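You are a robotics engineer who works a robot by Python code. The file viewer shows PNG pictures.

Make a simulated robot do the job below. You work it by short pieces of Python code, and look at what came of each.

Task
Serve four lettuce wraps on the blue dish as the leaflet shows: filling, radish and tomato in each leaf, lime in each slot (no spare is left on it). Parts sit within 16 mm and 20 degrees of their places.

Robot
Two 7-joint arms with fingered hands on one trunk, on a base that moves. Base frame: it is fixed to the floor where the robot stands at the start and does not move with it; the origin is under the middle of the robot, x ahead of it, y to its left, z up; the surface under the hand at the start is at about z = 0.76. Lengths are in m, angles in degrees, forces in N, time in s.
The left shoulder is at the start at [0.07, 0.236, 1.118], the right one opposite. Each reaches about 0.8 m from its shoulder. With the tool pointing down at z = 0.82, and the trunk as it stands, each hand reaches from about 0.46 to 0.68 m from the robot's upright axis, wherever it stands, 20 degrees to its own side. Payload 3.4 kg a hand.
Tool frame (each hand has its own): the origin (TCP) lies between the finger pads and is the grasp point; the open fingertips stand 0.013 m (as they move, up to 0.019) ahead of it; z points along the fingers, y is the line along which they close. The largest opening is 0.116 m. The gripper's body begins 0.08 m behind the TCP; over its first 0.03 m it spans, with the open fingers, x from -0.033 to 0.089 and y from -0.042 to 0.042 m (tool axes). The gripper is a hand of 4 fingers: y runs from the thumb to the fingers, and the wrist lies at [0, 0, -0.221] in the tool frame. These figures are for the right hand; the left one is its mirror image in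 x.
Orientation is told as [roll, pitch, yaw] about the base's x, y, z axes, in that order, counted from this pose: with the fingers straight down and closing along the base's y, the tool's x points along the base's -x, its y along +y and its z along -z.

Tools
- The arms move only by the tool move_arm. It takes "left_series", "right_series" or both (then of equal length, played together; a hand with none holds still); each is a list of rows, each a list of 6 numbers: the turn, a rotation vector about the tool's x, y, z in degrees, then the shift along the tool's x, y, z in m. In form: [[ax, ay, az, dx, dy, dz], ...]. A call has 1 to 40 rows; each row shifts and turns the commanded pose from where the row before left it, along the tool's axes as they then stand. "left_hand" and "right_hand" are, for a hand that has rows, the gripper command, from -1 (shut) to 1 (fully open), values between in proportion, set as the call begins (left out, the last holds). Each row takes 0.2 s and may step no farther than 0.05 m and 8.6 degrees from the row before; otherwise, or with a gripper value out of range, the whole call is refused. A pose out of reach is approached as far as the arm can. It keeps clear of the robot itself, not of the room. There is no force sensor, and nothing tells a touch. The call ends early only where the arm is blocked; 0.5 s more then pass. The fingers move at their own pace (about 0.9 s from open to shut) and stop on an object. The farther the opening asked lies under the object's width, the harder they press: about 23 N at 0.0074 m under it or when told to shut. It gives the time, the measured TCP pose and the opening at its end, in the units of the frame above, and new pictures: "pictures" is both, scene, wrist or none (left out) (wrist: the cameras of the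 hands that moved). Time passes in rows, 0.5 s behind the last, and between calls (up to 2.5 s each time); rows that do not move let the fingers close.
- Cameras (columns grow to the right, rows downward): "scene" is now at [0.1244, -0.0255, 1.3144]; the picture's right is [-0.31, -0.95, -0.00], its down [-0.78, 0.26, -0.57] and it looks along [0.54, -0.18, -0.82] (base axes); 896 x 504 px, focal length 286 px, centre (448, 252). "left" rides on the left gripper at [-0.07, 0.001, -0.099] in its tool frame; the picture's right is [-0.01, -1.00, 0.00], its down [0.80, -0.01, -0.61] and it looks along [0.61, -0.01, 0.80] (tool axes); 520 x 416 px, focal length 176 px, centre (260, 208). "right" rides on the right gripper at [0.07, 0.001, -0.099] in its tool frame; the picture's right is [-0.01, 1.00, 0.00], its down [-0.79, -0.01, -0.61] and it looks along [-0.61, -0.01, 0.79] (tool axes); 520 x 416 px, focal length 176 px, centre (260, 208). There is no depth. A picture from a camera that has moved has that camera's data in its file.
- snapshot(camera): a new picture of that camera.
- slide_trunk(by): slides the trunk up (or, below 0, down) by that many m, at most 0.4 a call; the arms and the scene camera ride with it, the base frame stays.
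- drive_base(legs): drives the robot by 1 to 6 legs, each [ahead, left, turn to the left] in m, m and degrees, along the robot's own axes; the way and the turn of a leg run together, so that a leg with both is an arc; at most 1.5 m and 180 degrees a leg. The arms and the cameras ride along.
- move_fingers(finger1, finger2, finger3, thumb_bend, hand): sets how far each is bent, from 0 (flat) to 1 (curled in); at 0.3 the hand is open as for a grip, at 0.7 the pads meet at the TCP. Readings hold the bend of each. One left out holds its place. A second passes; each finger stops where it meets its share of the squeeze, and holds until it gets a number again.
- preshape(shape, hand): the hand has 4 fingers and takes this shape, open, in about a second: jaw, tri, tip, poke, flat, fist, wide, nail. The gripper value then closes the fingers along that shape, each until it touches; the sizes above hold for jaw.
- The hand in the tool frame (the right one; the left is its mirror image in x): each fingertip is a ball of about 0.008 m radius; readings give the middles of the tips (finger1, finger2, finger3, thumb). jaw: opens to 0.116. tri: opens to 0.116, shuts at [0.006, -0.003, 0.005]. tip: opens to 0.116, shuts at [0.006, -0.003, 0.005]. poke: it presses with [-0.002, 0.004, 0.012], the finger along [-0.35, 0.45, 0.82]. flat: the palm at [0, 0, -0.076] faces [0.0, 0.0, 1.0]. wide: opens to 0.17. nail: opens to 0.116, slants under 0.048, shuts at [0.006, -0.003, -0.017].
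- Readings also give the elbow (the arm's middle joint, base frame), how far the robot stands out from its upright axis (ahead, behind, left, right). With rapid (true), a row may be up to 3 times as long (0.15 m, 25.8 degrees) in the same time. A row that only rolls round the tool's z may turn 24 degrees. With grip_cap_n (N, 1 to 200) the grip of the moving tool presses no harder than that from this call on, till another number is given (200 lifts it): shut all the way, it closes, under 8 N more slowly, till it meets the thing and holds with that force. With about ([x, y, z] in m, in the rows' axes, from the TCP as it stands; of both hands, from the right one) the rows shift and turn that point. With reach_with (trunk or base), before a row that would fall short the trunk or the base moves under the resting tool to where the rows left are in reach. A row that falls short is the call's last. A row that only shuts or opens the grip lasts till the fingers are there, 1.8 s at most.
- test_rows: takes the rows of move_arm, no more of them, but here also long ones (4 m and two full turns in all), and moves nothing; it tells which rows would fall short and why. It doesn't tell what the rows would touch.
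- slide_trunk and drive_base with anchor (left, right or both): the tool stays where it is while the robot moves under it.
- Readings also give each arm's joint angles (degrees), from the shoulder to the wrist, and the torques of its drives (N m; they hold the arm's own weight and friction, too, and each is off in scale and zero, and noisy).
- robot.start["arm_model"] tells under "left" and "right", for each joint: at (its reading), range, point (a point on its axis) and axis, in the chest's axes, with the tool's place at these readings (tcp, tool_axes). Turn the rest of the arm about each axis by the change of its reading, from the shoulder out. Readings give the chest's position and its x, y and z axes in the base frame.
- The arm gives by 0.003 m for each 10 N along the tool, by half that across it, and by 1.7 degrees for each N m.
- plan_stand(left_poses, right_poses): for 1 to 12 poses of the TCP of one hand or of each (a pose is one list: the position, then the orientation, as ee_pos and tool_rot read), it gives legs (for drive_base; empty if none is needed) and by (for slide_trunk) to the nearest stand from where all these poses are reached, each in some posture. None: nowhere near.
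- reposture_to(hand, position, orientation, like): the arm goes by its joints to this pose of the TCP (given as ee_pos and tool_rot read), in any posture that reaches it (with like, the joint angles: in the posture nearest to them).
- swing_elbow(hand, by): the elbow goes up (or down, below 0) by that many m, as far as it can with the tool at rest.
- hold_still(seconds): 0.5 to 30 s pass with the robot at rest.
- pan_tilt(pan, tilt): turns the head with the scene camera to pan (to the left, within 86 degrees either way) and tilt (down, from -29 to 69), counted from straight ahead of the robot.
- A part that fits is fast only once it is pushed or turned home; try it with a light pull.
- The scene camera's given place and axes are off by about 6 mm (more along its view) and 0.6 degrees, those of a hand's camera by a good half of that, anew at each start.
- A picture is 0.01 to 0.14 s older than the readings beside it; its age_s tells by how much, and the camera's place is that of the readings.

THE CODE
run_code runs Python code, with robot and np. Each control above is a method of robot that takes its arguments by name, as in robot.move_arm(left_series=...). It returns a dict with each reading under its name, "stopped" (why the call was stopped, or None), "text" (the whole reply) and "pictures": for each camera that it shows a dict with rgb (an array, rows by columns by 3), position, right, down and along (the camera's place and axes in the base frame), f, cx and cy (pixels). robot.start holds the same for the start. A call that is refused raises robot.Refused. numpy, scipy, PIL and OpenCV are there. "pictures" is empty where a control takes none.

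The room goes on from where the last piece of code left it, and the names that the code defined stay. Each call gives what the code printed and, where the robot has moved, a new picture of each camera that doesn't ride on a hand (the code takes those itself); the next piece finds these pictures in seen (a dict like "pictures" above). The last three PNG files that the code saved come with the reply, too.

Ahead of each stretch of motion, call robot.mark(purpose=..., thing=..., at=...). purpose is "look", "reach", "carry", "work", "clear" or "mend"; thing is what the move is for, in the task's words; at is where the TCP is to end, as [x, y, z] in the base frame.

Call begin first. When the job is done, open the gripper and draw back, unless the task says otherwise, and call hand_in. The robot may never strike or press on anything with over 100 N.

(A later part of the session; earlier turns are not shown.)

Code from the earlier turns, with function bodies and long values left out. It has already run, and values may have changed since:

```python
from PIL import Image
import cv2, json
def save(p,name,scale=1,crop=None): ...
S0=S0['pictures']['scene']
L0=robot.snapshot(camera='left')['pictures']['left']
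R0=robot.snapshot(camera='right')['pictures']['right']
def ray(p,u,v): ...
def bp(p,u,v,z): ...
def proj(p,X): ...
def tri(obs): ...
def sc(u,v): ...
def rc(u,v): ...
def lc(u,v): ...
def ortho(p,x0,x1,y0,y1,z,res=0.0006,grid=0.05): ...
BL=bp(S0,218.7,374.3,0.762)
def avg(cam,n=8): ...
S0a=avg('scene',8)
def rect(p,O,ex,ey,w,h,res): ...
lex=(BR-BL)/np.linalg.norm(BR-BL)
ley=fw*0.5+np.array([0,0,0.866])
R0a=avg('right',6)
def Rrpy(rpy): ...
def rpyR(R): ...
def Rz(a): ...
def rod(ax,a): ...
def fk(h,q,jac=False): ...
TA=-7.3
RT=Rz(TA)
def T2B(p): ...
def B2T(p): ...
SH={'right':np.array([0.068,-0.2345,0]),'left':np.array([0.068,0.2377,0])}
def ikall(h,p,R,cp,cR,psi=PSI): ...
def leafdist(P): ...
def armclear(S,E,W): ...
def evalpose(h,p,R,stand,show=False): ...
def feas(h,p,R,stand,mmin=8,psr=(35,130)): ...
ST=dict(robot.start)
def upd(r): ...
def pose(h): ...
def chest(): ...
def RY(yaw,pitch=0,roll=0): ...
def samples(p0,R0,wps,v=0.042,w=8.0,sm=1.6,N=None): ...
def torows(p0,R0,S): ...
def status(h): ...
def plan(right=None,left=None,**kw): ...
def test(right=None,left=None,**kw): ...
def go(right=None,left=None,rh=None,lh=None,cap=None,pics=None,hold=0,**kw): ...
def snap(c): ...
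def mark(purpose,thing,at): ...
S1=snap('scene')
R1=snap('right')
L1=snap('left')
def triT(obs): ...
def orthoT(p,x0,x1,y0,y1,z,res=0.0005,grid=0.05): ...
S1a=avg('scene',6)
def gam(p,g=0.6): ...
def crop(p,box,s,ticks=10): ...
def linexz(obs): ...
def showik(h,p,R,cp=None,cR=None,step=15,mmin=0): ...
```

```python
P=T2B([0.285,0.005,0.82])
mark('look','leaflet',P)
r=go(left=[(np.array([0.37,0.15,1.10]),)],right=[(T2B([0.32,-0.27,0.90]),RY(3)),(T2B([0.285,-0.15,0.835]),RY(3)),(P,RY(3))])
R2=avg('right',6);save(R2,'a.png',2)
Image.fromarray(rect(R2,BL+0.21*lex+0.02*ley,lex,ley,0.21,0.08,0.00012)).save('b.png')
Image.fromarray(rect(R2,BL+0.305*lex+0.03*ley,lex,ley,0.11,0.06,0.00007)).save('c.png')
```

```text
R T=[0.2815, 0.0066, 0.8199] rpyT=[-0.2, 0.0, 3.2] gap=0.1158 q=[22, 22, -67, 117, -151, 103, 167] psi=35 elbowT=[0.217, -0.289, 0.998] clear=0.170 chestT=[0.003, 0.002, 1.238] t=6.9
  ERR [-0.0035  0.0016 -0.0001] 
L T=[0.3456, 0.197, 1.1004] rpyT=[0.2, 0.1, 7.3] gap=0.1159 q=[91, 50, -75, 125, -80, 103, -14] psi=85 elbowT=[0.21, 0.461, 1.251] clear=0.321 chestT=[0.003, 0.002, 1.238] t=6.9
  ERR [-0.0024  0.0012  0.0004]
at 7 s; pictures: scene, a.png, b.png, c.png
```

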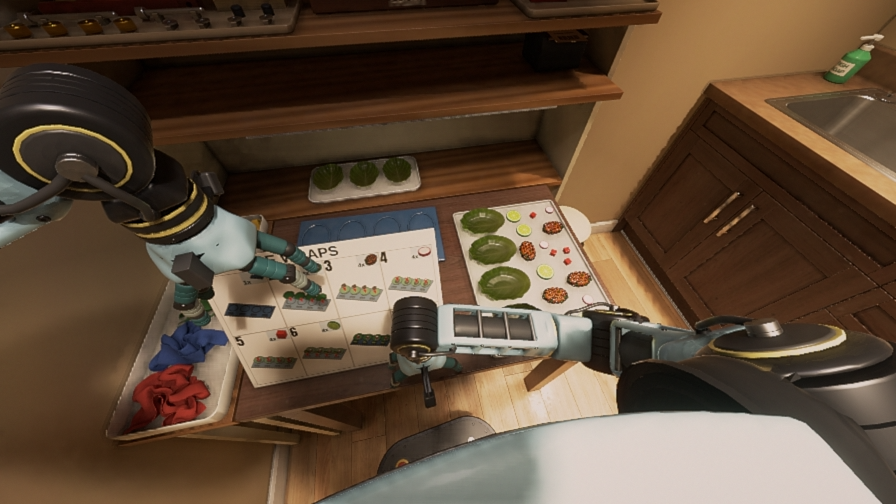

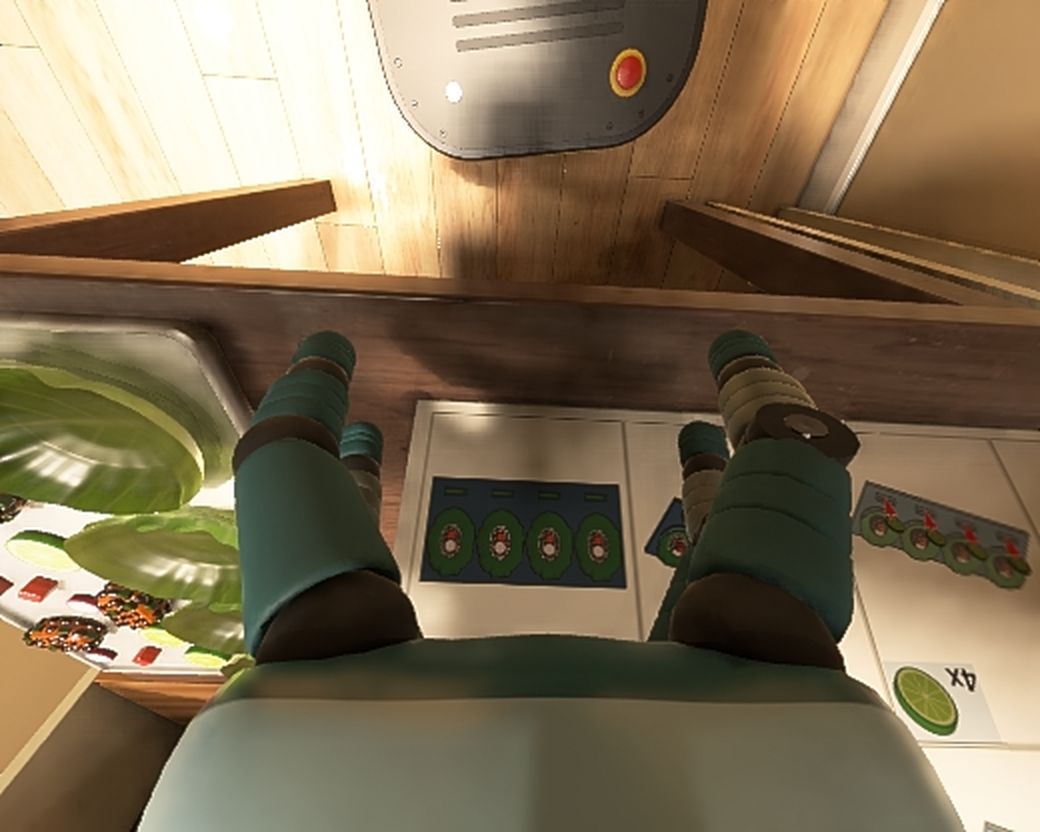

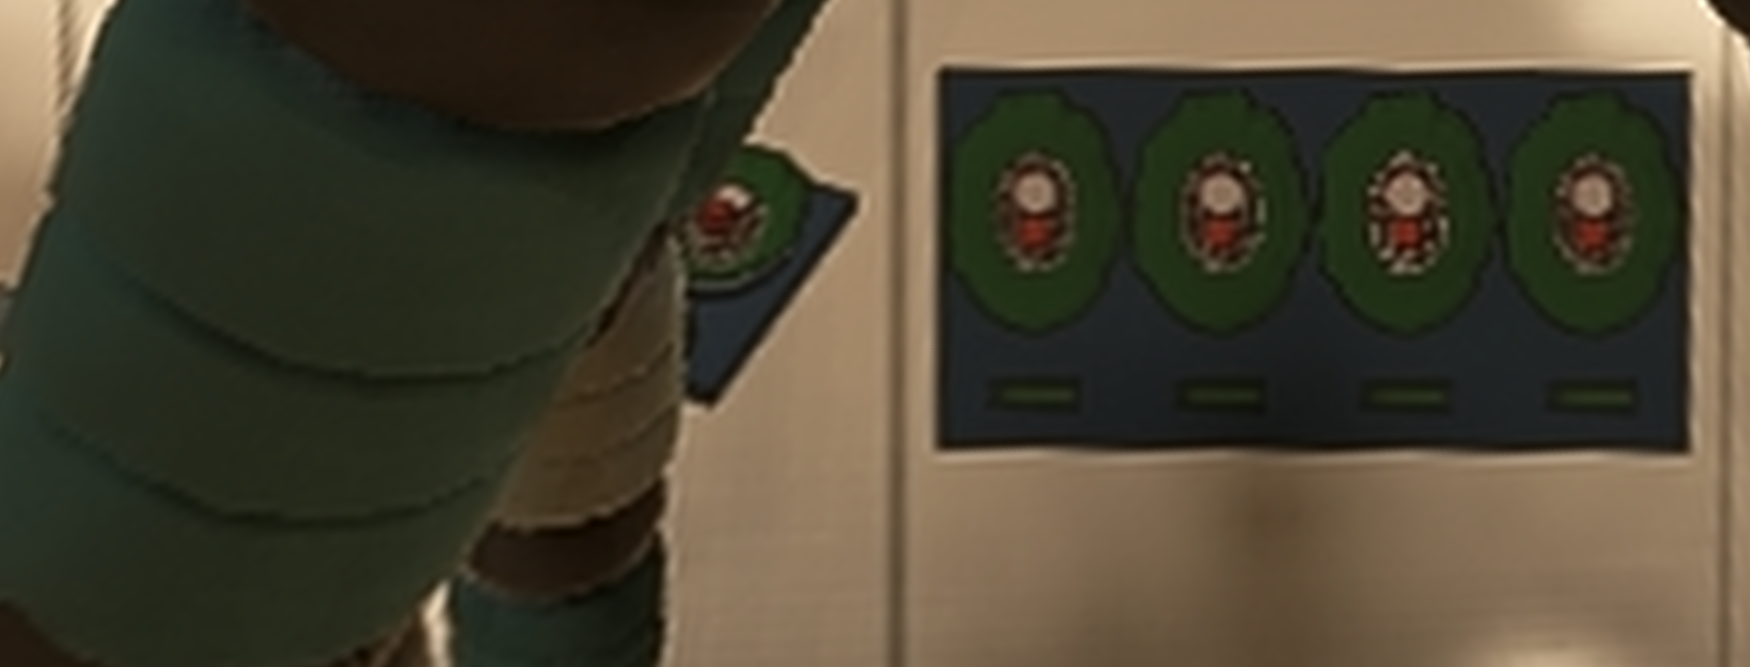

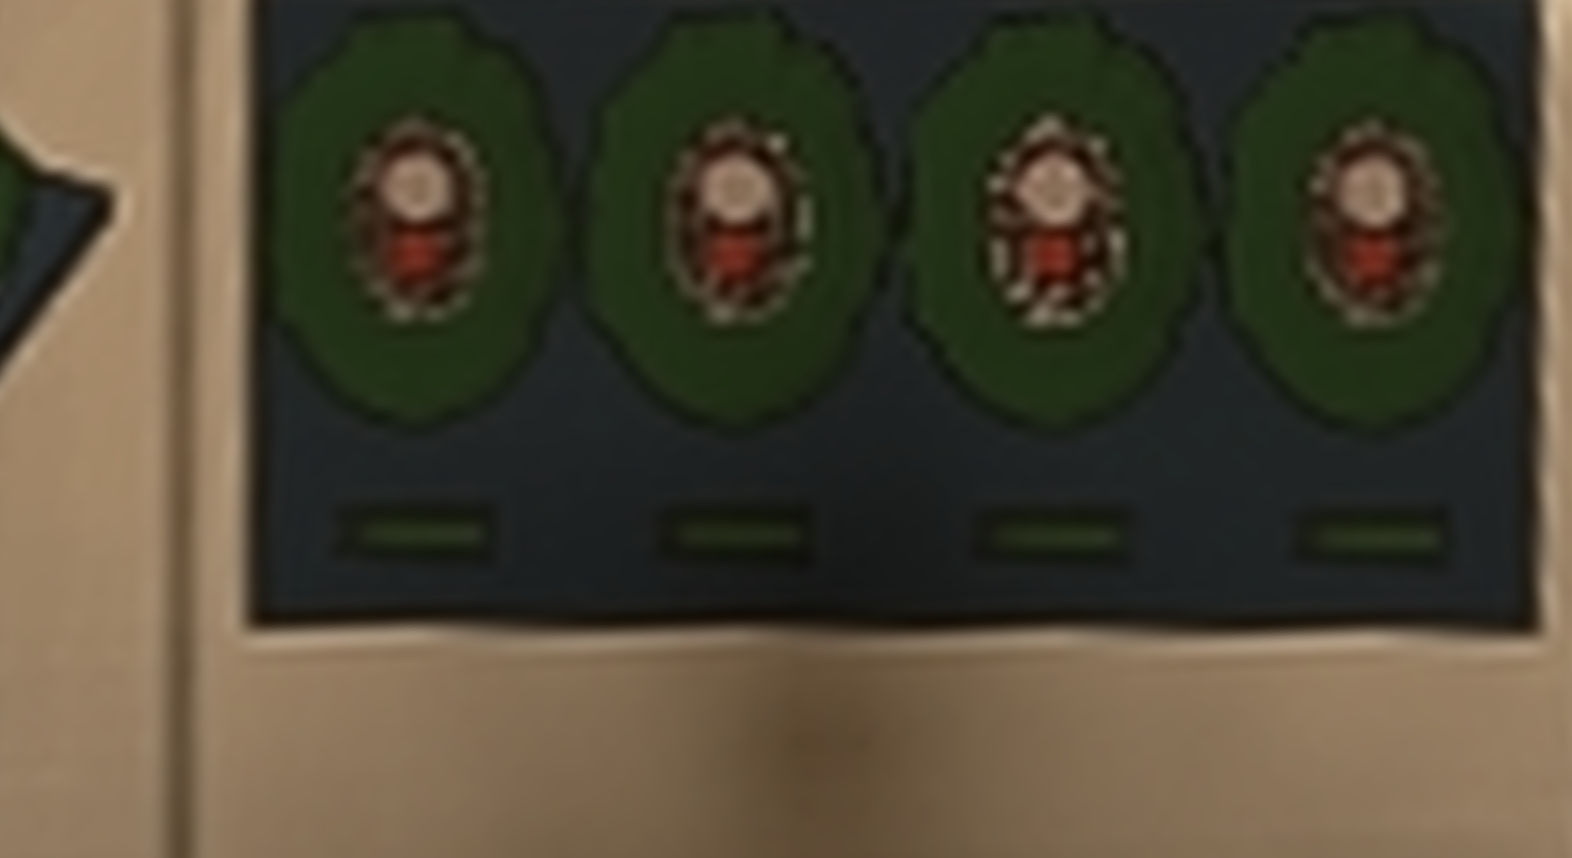

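```python
import re
def cmdpose(h):
    def tips(rows):
        t=robot.test_rows(**{h+'_series':rows})['text'];m=re.search(h+r' fingertips at the last pose[^\[]*(\[\[.*?\]\])',t);return np.array(json.loads(m.group(1))).mean(0)
    a=tips([[0.]*6]);x=tips([[0,0,0,1.9,0,0]])-a;y=tips([[0,0,0,0,1.9,0]])-a
    x/=np.linalg.norm(x);y/=np.linalg.norm(y);U,_,Vt=np.linalg.svd(np.stack([x,y,np.cross(x,y)],1));R=U@Vt
    return a-R@np.array(ST[h+'_fingertips']).mean(0),R
p,R=cmdpose('right');print(B2T(p),rpyR(RT.T@R));status('right')
mark('reach','first lettuce leaf',T2B([0.341,-0.219,0.78]))
r=upd(robot.preshape(shape='wide',hand='right'))
print({k:r[k] for k in r if k.startswith('right')})
R3=snap('right');S3=avg('scene',4)
save(R3,'a.png',2)
Image.fromarray(crop(gam(R2,0.8),(0,150,140,340),6)).save('b.png')
Image.fromarray(orthoT(S3,0.5,0.9,-0.2,0.45,0.766,0.0005)).save('c.png')
```

```text
Traceback (most recent call last):
  File "code16", line 9, in <module>
    p,R=cmdpose('right');print(B2T(p),rpyR(RT.T@R));status('right')
        ~~~~~~~^^^^^^^^^
  File "code16", line 6, in cmdpose
    a=tips([[0.]*6]);x=tips([[0,0,0,1.9,0,0]])-a;y=tips([[0,0,0,0,1.9,0]])-a
                       ~~~~^^^^^^^^^^^^^^^^^^^
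  File "code16", line 5, in tips
    t=robot.test_rows(**{h+'_series':rows})['text'];m=re.search(h+r' fingertips at the last pose[^\[]*(\[\[.*?\]\])',t);return np.array(json.loads(m.group(1))).mean(0)
      ~~~~~~~~~~~~~~~^^^^^^^^^^^^^^^^^^^^^^
Refused: 1.9 is not a number from -1.5 to 1.5
at 7 s; pictures: scene
```

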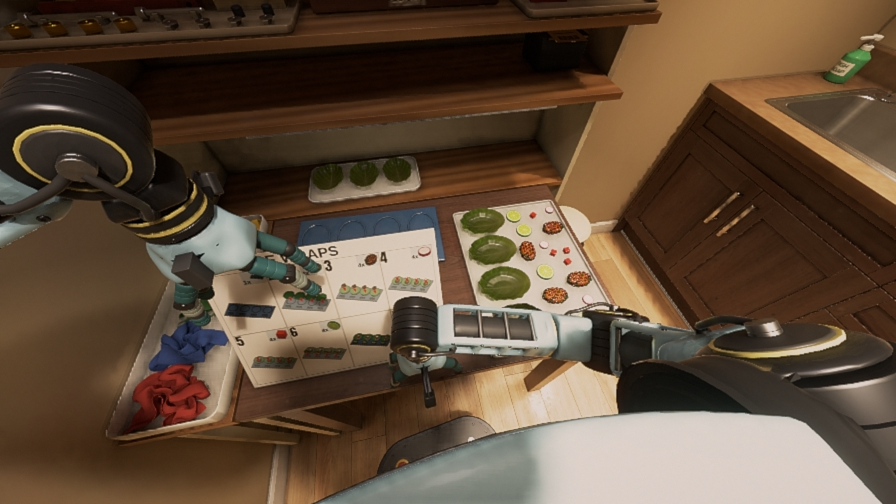

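```python
def cmdpose(h):
    def tips(rows):
        t=robot.test_rows(**{h+'_series':rows})['text'];m=re.search(h+r' fingertips at the last pose[^\[]*(\[\[.*?\]\])',t);return np.array(json.loads(m.group(1))).mean(0)
    a=tips([[0.]*6]);x=tips([[0,0,0,0.7,0,0]])-a;y=tips([[0,0,0,0,0.7,0]])-a
    x/=np.linalg.norm(x);y/=np.linalg.norm(y);U,_,Vt=np.linalg.svd(np.stack([x,y,np.cross(x,y)],1));R=U@Vt
    return a-R@np.array(ST[h+'_fingertips']).mean(0),R
import time;t0=time.time()
p,R=cmdpose('right');print(B2T(p),rpyR(RT.T@R),time.time()-t0);status('right')
mark('reach','first lettuce leaf',T2B([0.341,-0.219,0.78]))
r=upd(robot.preshape(shape='wide',hand='right'))
print({k:r[k] for k in r if k.startswith('right')})
R3=snap('right');S3=avg('scene',4)
save(R3,'a.png',2)
Image.fromarray(crop(gam(R2,0.8),(0,150,140,340),6)).save('b.png')
Image.fromarray(orthoT(S3,0.5,0.9,-0.2,0.45,0.766,0.0005)).save('c.png')
```

```text
[0.28277754 0.00582826 0.82042398] [-1.63734372e-01 -2.91669494e-05  3.13126477e+00] 1.8126602172851562
R T=[0.2815, 0.0066, 0.8199] rpyT=[-0.2, 0.0, 3.2] gap=0.1158 q=[22, 22, -67, 117, -151, 103, 167] psi=35 elbowT=[0.217, -0.289, 0.998] clear=0.170 chestT=[0.003, 0.002, 1.238] t=6.9
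{'right_ee_pos': [0.2802, -0.0292, 0.8199], 'right_tool_rot': [-0.2, 0.0, -4.1], 'right_finger_gap': 0.1698, 'right_shape': 'wide', 'right_bend': [0.0, 0.0, 0.0, 0.0], 'right_fingertips': [[0.0185, 0.0928, -0.0127], [-0.0192, 0.0925, -0.0125], [-0.0193, -0.0925, -0.0114], [0.0184, -0.0942, -0.0137]], 'right_joint angles': [21.8, 22.0, -67.2, 116.6, -150.7, 103.2, 167.2], 'right_joint torques': [6.08, -1.91, 2.05, 4.96, 0.06, 0.08, 0.02], 'right_elbow': [0.1788, -0.314, 0.998]}
at 8 s; pictures: scene, a.png, b.png, c.png
```

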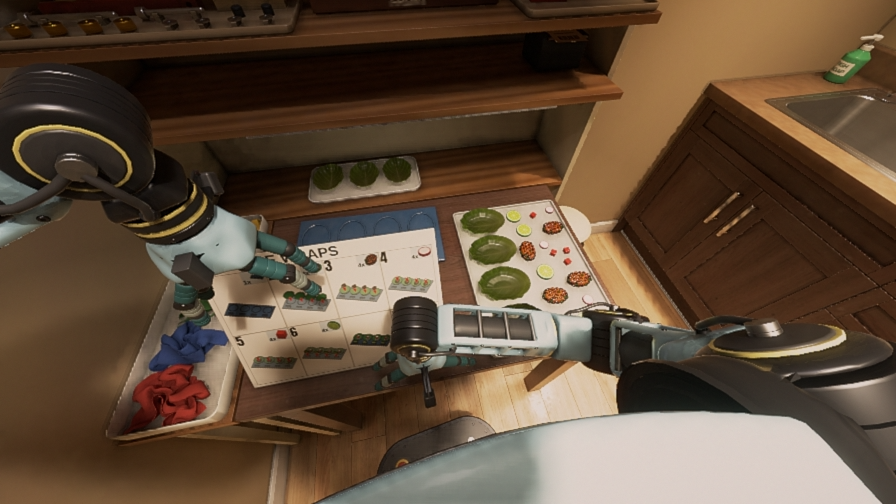

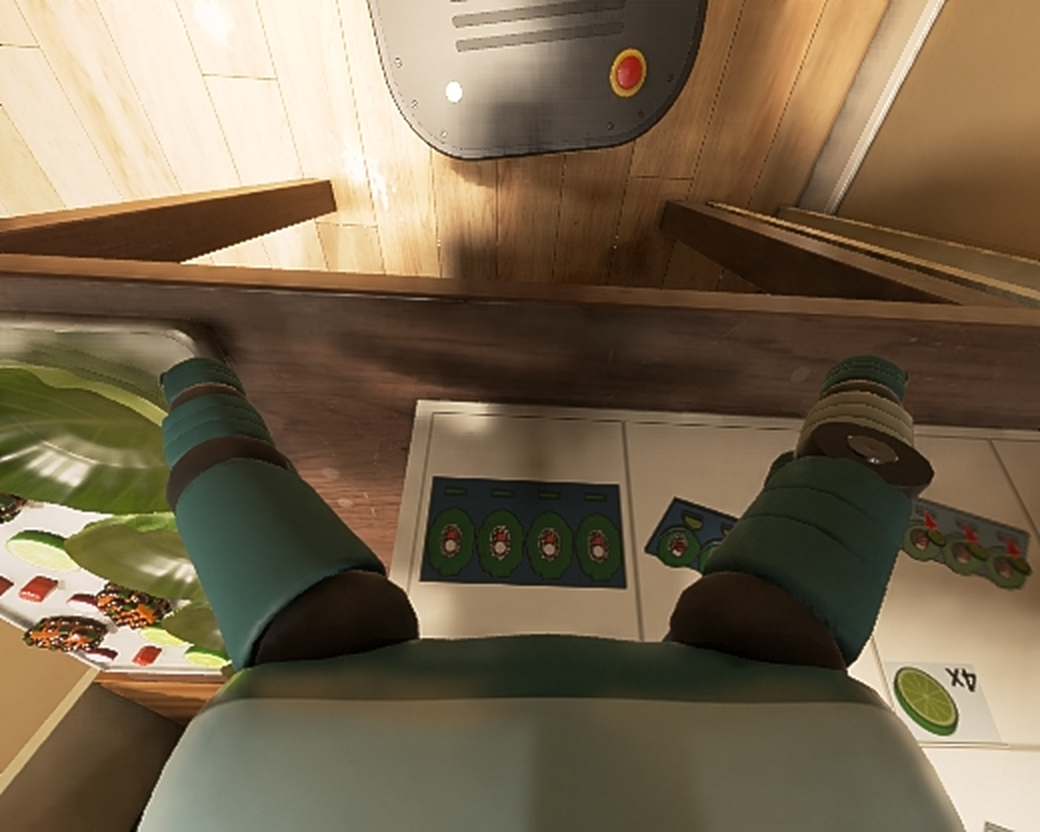

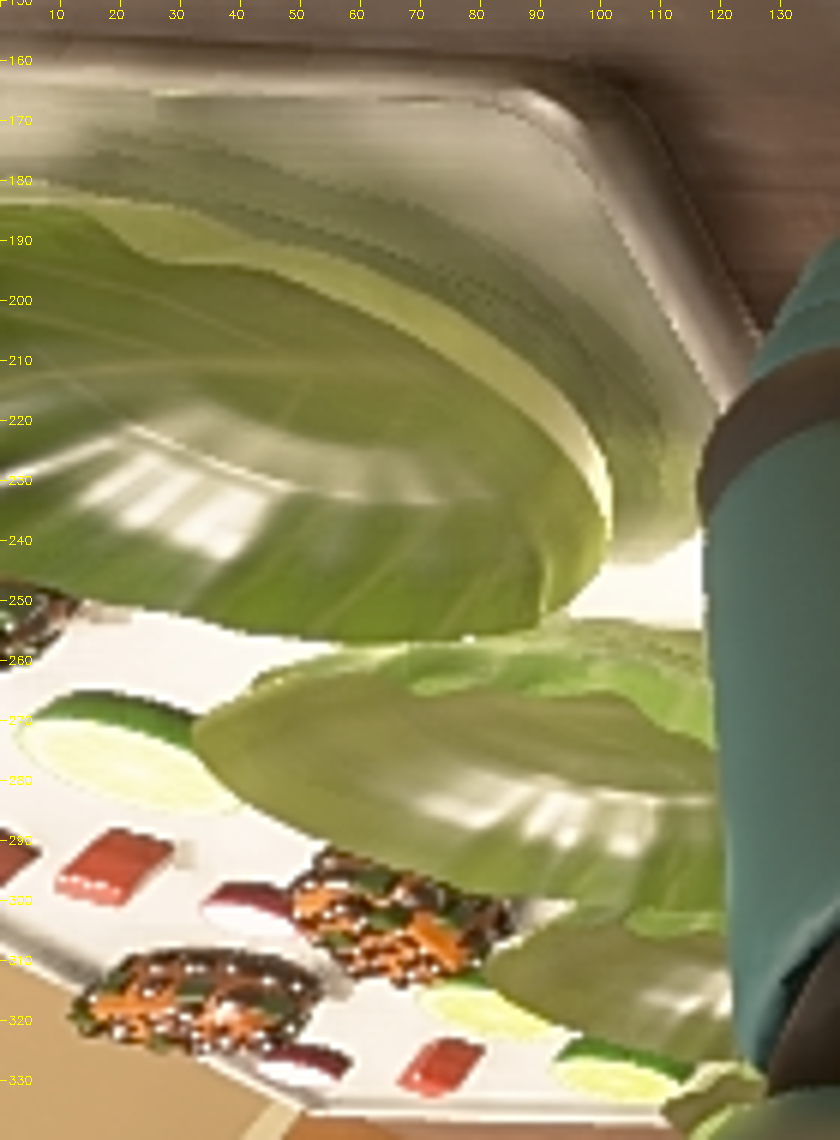

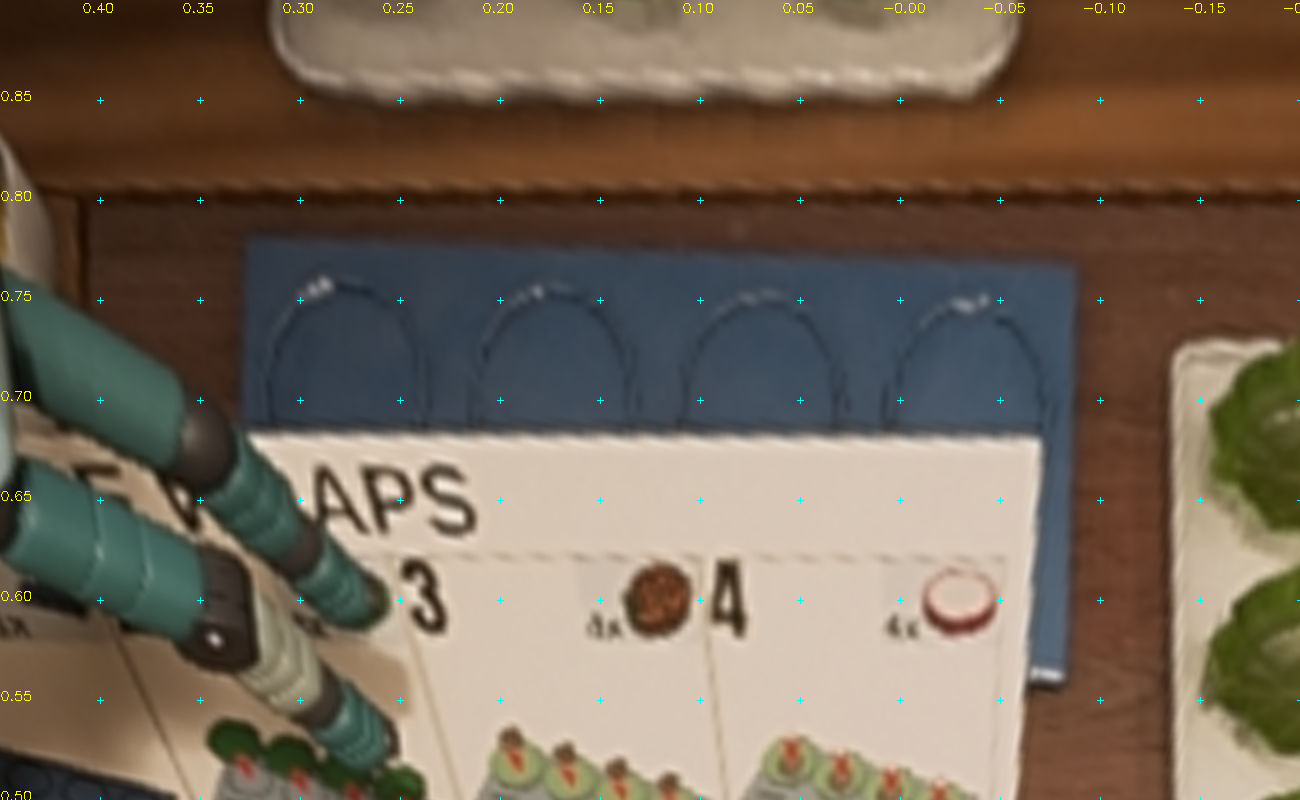

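```python
pts=[(15,185),(30,193),(45,195),(60,200),(75,210),(90,222),(100,235),(98,247),(90,253),(70,257),(50,255),(30,251),(0,246)]
for z in (0.785,0.79,0.795,0.80):
    X=np.array([B2T(bp(R2,u,v,z)) for u,v in pts]);e=np.hypot((X[:,0]-0.342)/0.049,(X[:,1]+0.219)/0.066)
    print(z,e.round(2))
Image.fromarray(np.hstack([orthoT(p,0.26,0.52,-0.32,-0.12,0.793,0.0005,0.025) for p in (R2,R0a,R1,L1)])).save('b.png')
print('lime2',triT([(R2,22.5,277.5),(R0,278,185.5),(R1,548.5/2,326.5/2),(L0,949/2,231/2)]))
print('leaflet BR',triT([(R2,417/2,401/2),(R1,828/2,231/2),(R0,459,127.3)]))
```

```text
0.785 [0.91 0.77 0.82 0.84 0.78 0.79 0.86 0.97 1.06 1.18 1.18 1.19 1.38]
0.79 [1.   0.88 0.95 0.97 0.91 0.9  0.92 0.94 0.98 1.03 1.01 1.   1.17]
0.795 [1.1  1.   1.07 1.09 1.04 1.01 0.99 0.95 0.93 0.91 0.84 0.8  0.96]
0.8 [1.2  1.12 1.19 1.22 1.17 1.13 1.08 0.99 0.92 0.81 0.69 0.62 0.75]
lime2 (array([ 0.4735, -0.3453,  0.7707]), [[2.7, -0.5], [0.1, 0.1], [-0.0, -0.2], [1.5, 0.8]])
leaflet BR (array([ 0.3204, -0.0466,  0.769 ]), [[1.3, 2.1], [-1.3, -1.0], [1.4, -0.0]])
at 8 s; pictures: b.png
```

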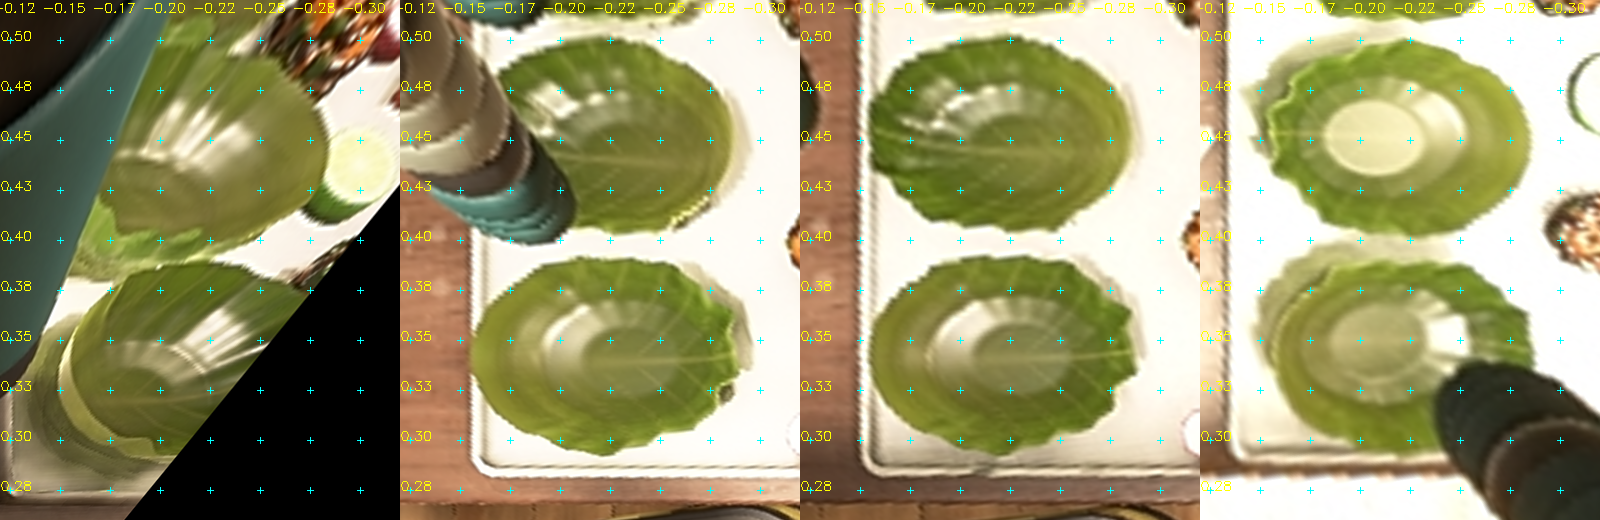

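```python
CMD={}
def sync(*hs):
    for h in hs: CMD[h]=cmdpose(h)
def plan(right=None,left=None,**kw):
    d={k:v for k,v in (('right',right),('left',left)) if v}
    for h in d:
        if h not in CMD: sync(h)
    N=max(len(samples(*CMD[h],d[h],**kw)) for h in d);SS={h:samples(*CMD[h],d[h],N=N,**kw) for h in d}
    return {h+'_series':torows(*CMD[h],SS[h]) for h in d},{h:SS[h][-1] for h in d}
def test(right=None,left=None,**kw):
    a,_=plan(right,left,**kw);t=robot.test_rows(**a)['text'].split('\n');t=[x for x in t if 'fingertips at' not in x];print({k:len(v) for k,v in a.items()},*t);return 'every row' in t[0]
def go(right=None,left=None,rh=None,lh=None,cap=None,hold=0,pre=0,check=True,**kw):
    a,end=plan(right,left,**kw)
    if check:
        t=robot.test_rows(**a)['text']
        if 'every row is in reach' not in t: raise RuntimeError(t)
    for k in a: a[k]=[[0.]*6]*pre+a[k]+[[0.]*6]*hold
    ex={}
    if rh is not None: ex['right_hand']=float(rh)
    if lh is not None: ex['left_hand']=float(lh)
    if cap is not None: ex['grip_cap_n']=cap
    r=upd(robot.move_arm(**a,**ex))
    for h in end:
        CMD[h]=end[h];status(h);e=pose(h)[0]-end[h][0]
        print('   err mm',(1000*B2T(e)).round(1))
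        if np.linalg.norm(e)>0.004: CMD.pop(h,None)
    if r['stopped']:
        CMD.clear();raise RuntimeError('STOPPED '+str(r['stopped']))
    return r
def grip(h,val,cap=None,n=1):
    ex={h+'_series':[[0.]*6]*n,h+'_hand':float(val)}
    if cap is not None: ex['grip_cap_n']=cap
    r=upd(robot.move_arm(**ex));print('gap',r[h+'_finger_gap'],'tips',r[h+'_fingertips'],r['stopped'] or '');return r
def tipsT(h):
    p,R=pose(h);return np.array([B2T(p+R@np.array(t)) for t in ST[h+'_fingertips']]).round(4)
def W(x,y,z,yaw=None,pitch=0,roll=0,v=None):
    w=(T2B([x,y,z]),None if yaw is None else RY(yaw,pitch,roll))
    return w+(v,) if v else w
def gw(gap): return 2*gap/0.17-1
def gj(gap): return 2*gap/0.116-1
def view(p,c,z,half=0.09,res=0.0003,h=None,ell=None):
    im=orthoT(p,c[0]-half,c[0]+half,c[1]-half,c[1]+half,z,res,0.02)
    px=lambda x,y:(int(round((c[1]+half-y)/res)),int(round((c[0]+half-x)/res)))
    if h:
        for t in tipsT(h): cv2.circle(im,px(t[0],t[1]),int(0.008/res),(255,0,255),1)
    for e in (ell or []): cv2.ellipse(im,px(e[0],e[1]),(int(e[3]/res),int(e[2]/res)),-e[4],0,360,(255,0,0),1)
    return im
mark('reach','first lettuce leaf',T2B([0.343,-0.22,0.789]))
r=go(right=[W(0.29,-0.15,0.835,0),W(0.343,-0.22,0.83,0)],rh=gw(0.148))
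print(tipsT('right'))
R4=snap('right');save(R4,'a.png',2)
Image.fromarray(view(R4,(0.343,-0.22),0.792,0.1,0.00025,'right',[(0.343,-0.22,0.049,0.066,0)])).save('b.png')
```

```text
R T=[0.3437, -0.2215, 0.8284] rpyT=[-0.1, 0.2, 0.3] gap=0.1478 q=[11, 68, -45, 128, -128, 80, 149] psi=79 elbowT=[0.174, -0.462, 1.123] clear=0.211 chestT=[0.003, -0.0, 1.239] t=10.3
   err mm [ 0.7 -1.5 -1.6]
[[ 0.3239 -0.1399  0.8342]
 [ 0.3619 -0.1394  0.8348]
 [ 0.3631 -0.3031  0.8342]
 [ 0.3249 -0.3038  0.8348]]
at 10 s; pictures: scene, a.png, b.png
```

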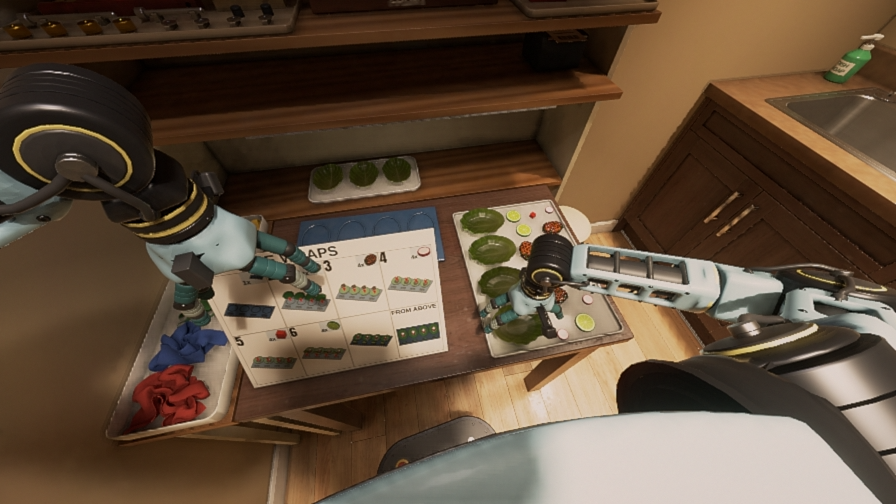

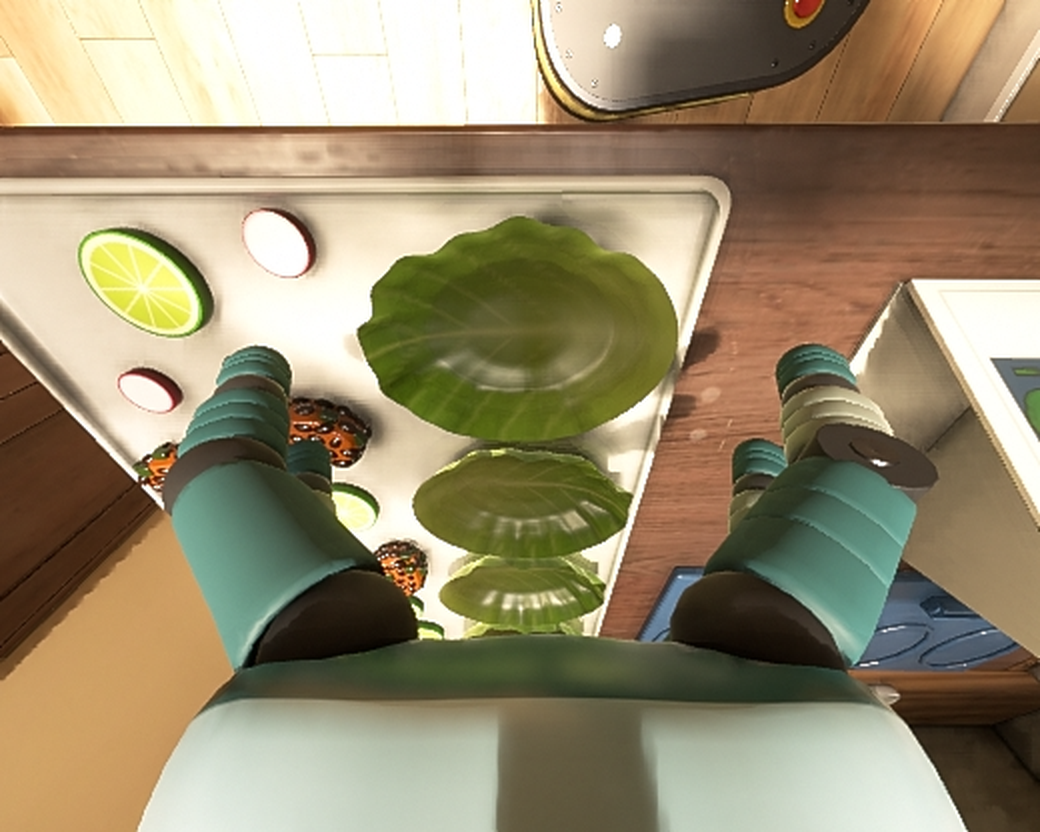

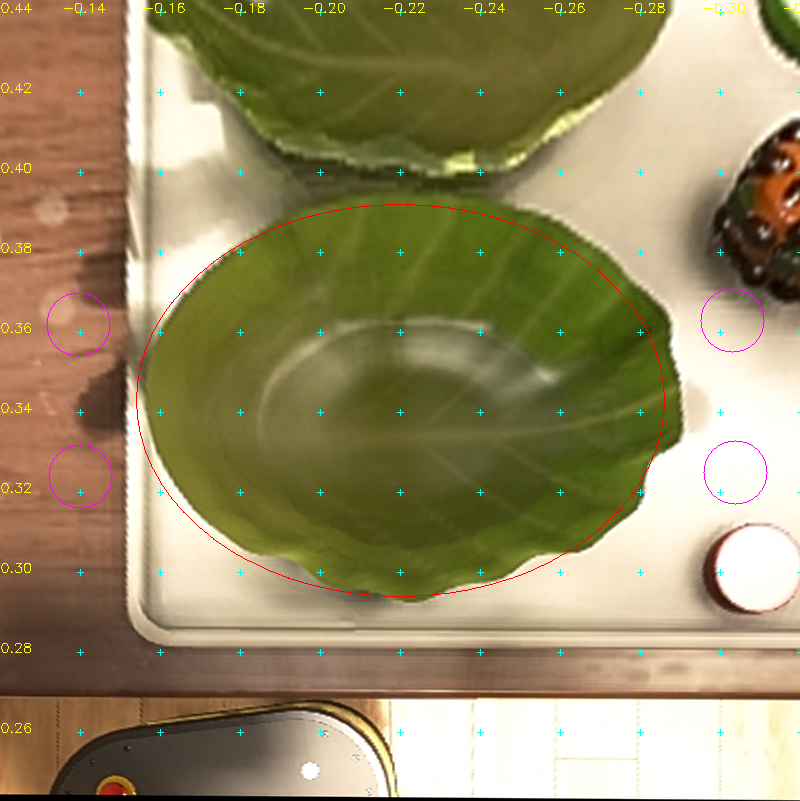

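```python
r=go(right=[W(0.344,-0.221,0.788,0,v=0.02)])
r=grip('right',-1,cap=8)
print(tipsT('right'))
R5=snap('right');save(R5,'a.png',2)
```

```text
R T=[0.3454, -0.2224, 0.7875] rpyT=[0.0, 0.2, 0.1] gap=0.1478 q=[11, 64, -50, 121, -132, 75, 148] psi=79 elbowT=[0.173, -0.454, 1.109] clear=0.201 chestT=[0.003, -0.0, 1.239] t=11.5
   err mm [ 1.4 -1.4 -0.5]
gap 0.1214 tips [[0.0195, 0.0688, 0.0032], [-0.0184, 0.0674, 0.0038], [-0.0189, -0.0692, 0.003], [0.0184, -0.0696, 0.0029]] 
[[ 0.3258 -0.1537  0.7847]
 [ 0.3637 -0.1549  0.784 ]
 [ 0.3647 -0.2915  0.7851]
 [ 0.3274 -0.2921  0.7853]]
at 13 s; pictures: scene, a.png
```

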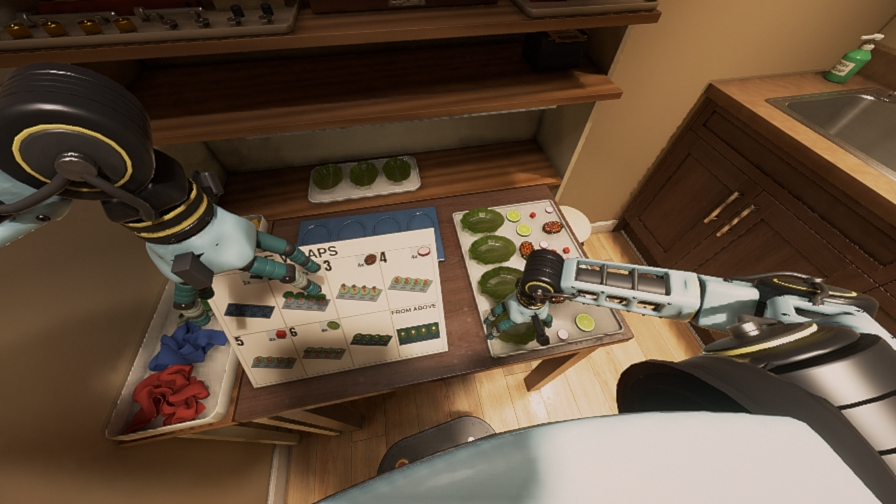

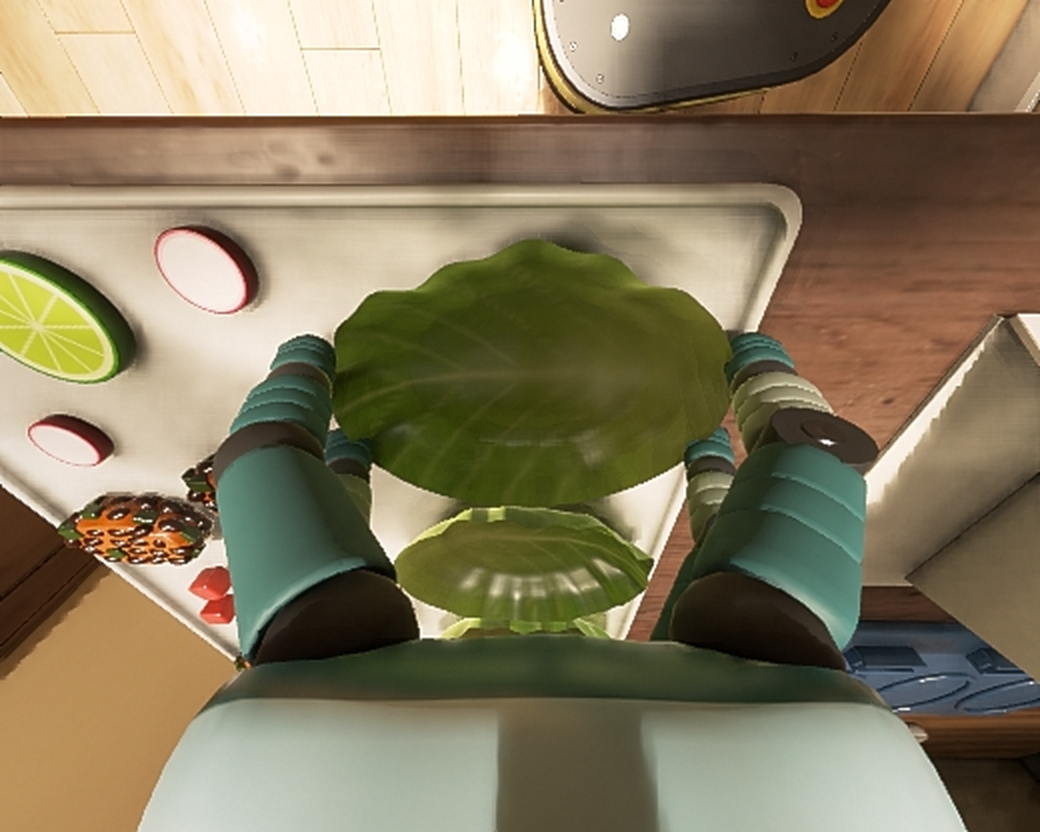

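```python
def baseclear(bx,by,th,pt=(0.281,0.339)):
    d=Rz(-th)[:2,:2]@(np.array(pt)-[bx,by]);c=np.array([0.13,0.13]);e=np.maximum(np.abs(d)-c,0);return np.linalg.norm(e)-0.105
poses={'leafB':([0.451,-0.22,0.788],180),'leafBup':([0.451,-0.22,0.83],180),'leafC':([0.561,-0.22,0.788],180),'leafD':([0.671,-0.22,0.788],180),'rad1':([0.302,-0.318,0.785],90),'rad2':([0.377,-0.42,0.785],90),'fil1':([0.404,-0.338,0.78],90),'fil1up':([0.404,-0.338,0.84],90),'fil2':([0.437,-0.422,0.78],90),'fil4':([0.622,-0.425,0.78],90),'rad4':([0.69,-0.447,0.785],90),'tom4':([0.68,-0.385,0.785],90),
 'pl1':([0.694,-0.033,0.79],90),'pl4':([0.704,0.273,0.79],90),'pl4b':([0.704,0.273,0.78],180),'pl4c':([0.704,0.273,0.78],0),'lane1':([0.66,-0.033,0.84],90),'lane2':([0.66,0.1,0.84],90)}
for stand in ([0.13,0.05,42,1.238],[0.11,0.05,45,1.238]):
    print(stand,B2T(T2B([stand[0],stand[1],0])+Rz(stand[2]+TA)@SH['right']).round(3),baseclear(*stand[:3]))
    for k,(p,y) in poses.items(): print('  ',k,evalpose('right',T2B(p),RY(y),stand))
Image.fromarray(orthoT(R2,-0.1,0.45,-0.5,0.7,0.22,0.001,0.05)).save('a.png')
```

```text
[0.13, 0.05, 42, 1.238] [ 0.337 -0.079  0.   ] 0.07059361388479661
   leafB 55..165 cl173 q=[-59, -9, 46, 131, -145, 81, -88]
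   leafBup lim
   leafC 30..175 cl189 q=[-55, 21, 43, 117, -134, 80, -71]
   leafD 30..175 cl220 q=[-42, 41, 37, 96, -126, 80, -71]
   rad1 lim
   rad2 30..75 cl252 q=[-55, -9, 76, 100, -128, 80, -39]
   fil1 65..70 cl253 q=[-56, -14, 66, 115, -134, 79, -25]
   fil1up 65..175 cl254 q=[-56, -17, 75, 124, -131, 90, -26]
   fil2 30..75 cl250 q=[-55, 1, 71, 96, -127, 79, -31]
   fil4 30..175 cl233 q=[-47, 36, 58, 69, -121, 77, -19]
   rad4 25..175 cl218 q=[-33, 53, 48, 41, -117, 73, -27]
   tom4 25..175 cl223 q=[-41, 44, 50, 66, -121, 77, -12]
   pl1 30..120 cl150 q=[-11, 55, -4, 97, -126, 80, 50]
   pl4 25..135 cl115 q=[58, 20, -69, 44, -117, 74, 64]
   pl4b 25..135 cl112 q=[58, 19, -70, 41, -117, 73, -27]
   pl4c 25..135 cl112 q=[58, 19, -70, 41, -117, 73, 153]
   lane1 30..165 cl147 q=[-22, 57, 8, 112, -124, 87, 56]
   lane2 25..120 cl136 q=[24, 57, -40, 102, -122, 86, 73]
[0.11, 0.05, 45, 1.238] [ 0.324 -0.068  0.   ] 0.09026911934581193
   leafB 50..165 cl173 q=[-58, -8, 49, 129, -143, 81, -88]
   leafBup 50..170 cl176 q=[-56, -11, 56, 136, -141, 90, -90]
   leafC 30..175 cl188 q=[-55, 21, 46, 114, -132, 80, -73]
   leafD 30..175 cl214 q=[-42, 41, 40, 92, -125, 80, -73]
   rad1 lim
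   rad2 30..75 cl258 q=[-55, -8, 78, 97, -127, 80, -39]
   fil1 55..75 cl259 q=[-56, -13, 68, 113, -133, 79, -24]
   fil1up 30..175 cl260 q=[-60, -14, 73, 121, -127, 87, -22]
   fil2 30..75 cl256 q=[-55, 2, 73, 92, -126, 79, -31]
   fil4 25..175 cl231 q=[-46, 38, 60, 63, -120, 76, -22]
   rad4 25..175 cl207 q=[-26, 59, 44, 25, -114, 71, -34]
   tom4 25..175 cl220 q=[-40, 46, 52, 59, -119, 76, -15]
   pl1 30..120 cl141 q=[-14, 55, 3, 94, -126, 80, 47]
   pl4 25..135 cl111 q=[57, 24, -67, 42, -117, 74, 61]
   pl4b 25..135 cl106 q=[57, 22, -67, 39, -117, 72, -30]
   pl4c 25..135 cl106 q=[57, 22, -67, 39, -117, 72, 150]
   lane1 30..170 cl140 q=[-26, 56, 15, 109, -124, 87, 53]
   lane2 25..120 cl126 q=[18, 58, -31, 100, -122, 86, 70]
at 13 s; pictures: a.png
```

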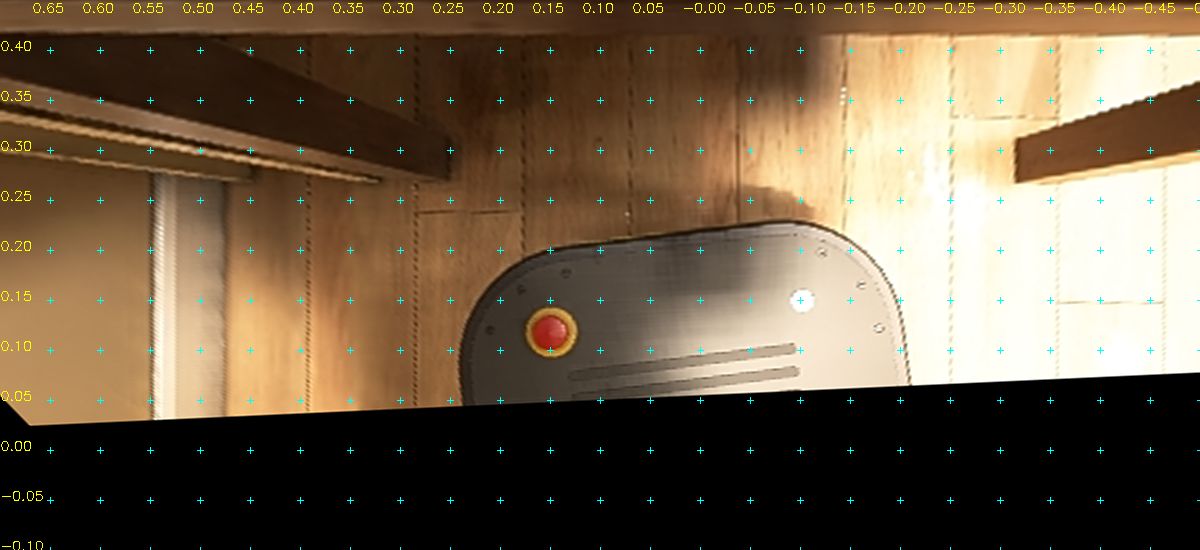

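```python
def bestmg(h,p,R,stand):
    cp=T2B([stand[0],stand[1],stand[3]]);cR=Rz(stand[2]+TA)
    r=ikall(h,p,R,cp,cR,np.arange(40,101,10.))
    if r is None: return -99
    Q,mg,E,PS=r;m=np.minimum(mg,Q[:,3]-15);m[Q[:,5]<0]=-99;return m.max()
res=[]
keys=[k for k in poses if k not in('rad1','pl4c','rad4')]
for bx in (0.08,0.10,0.12,0.14):
  for by in (0.05,0.07,0.09,0.11):
    for th in (30,34,38,42):
      if baseclear(bx,by,th)<0.04: continue
      for z in (1.2,1.238):
        f={k:bestmg('right',T2B(poses[k][0]),RY(poses[k][1]),[bx,by,th,z]) for k in keys}
        kk=sorted(f,key=f.get)[:4];res.append((round(f[kk[0]]),[bx,by,th,z],[(k,round(f[k])) for k in kk],round(baseclear(bx,by,th),3)))
res.sort(key=lambda r:-r[0])
for r in res[:12]:print(r)
```

```text
(16, [0.1, 0.11, 38, 1.238], [('leafBup', 16), ('fil1up', 16), ('leafB', 18), ('tom4', 19)], np.float64(0.049))
(15, [0.08, 0.09, 42, 1.238], [('tom4', 15), ('pl4b', 16), ('fil1up', 16), ('leafBup', 16)], np.float64(0.081))
(14, [0.1, 0.09, 42, 1.238], [('leafB', 14), ('leafBup', 14), ('fil1up', 15), ('fil1', 16)], np.float64(0.066))
(14, [0.1, 0.11, 42, 1.238], [('leafBup', 14), ('leafB', 15), ('tom4', 16), ('fil1up', 16)], np.float64(0.053))
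(13, [0.1, 0.09, 38, 1.238], [('leafBup', 13), ('pl4b', 15), ('fil1up', 16), ('leafB', 17)], np.float64(0.061))
(12, [0.08, 0.09, 42, 1.2], [('leafBup', 12), ('fil1up', 12), ('leafB', 17), ('fil1', 18)], np.float64(0.081))
(12, [0.08, 0.11, 38, 1.2], [('leafBup', 12), ('fil1up', 12), ('leafB', 19), ('tom4', 19)], np.float64(0.064))
(12, [0.08, 0.11, 42, 1.2], [('leafBup', 12), ('fil1up', 12), ('tom4', 17), ('leafB', 18)], np.float64(0.068))
(12, [0.1, 0.11, 42, 1.2], [('leafBup', 12), ('fil1up', 12), ('leafB', 14), ('fil1', 17)], np.float64(0.053))
(11, [0.08, 0.09, 38, 1.2], [('leafBup', 11), ('fil1up', 12), ('pl4b', 15), ('leafB', 16)], np.float64(0.077))
(11, [0.1, 0.07, 42, 1.238], [('leafBup', 11), ('leafB', 13), ('fil1up', 14), ('fil1', 14)], np.float64(0.08))
(11, [0.1, 0.11, 38, 1.2], [('leafBup', 11), ('fil1up', 12), ('leafB', 17), ('fil1', 19)], np.float64(0.049))
at 13 s; pictures: none, as the robot has not moved
```

```python
mark('carry','first lettuce leaf',T2B([0.704,0.273,0.792]))
r=go(right=[W(0.344,-0.221,0.812,0,v=0.015),W(0.365,-0.221,0.84,0,v=0.025),W(0.60,-0.20,0.84,88)],left=[(np.array([0.31,0.16,0.93]),)])
R6=snap('right');save(R6,'a.png',2);print(ST['stands out'],ST['left_elbow'])
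```

```text
R T=[0.5994, -0.1988, 0.8391] rpyT=[0.0, 0.0, 88.0] gap=0.1131 q=[55, 32, -59, 59, -121, 83, 31] psi=68 elbowT=[0.325, -0.321, 1.115] clear=0.196 chestT=[0.003, 0.001, 1.242] t=16.7
   err mm [-0.6  1.2 -0.9]
L T=[0.2868, 0.1975, 0.9296] rpyT=[0.2, 0.1, 7.3] gap=0.1159 q=[70, 58, -91, 137, -110, 86, -10] psi=84 elbowT=[0.171, 0.477, 1.182] clear=0.221 chestT=[0.003, 0.001, 1.242] t=16.7
   err mm [-0.3 -0.5 -0.4]
[0.647, 0.263, 0.513, 0.432] [0.2298, 0.4512, 1.1815]
at 17 s; pictures: scene, a.png
```

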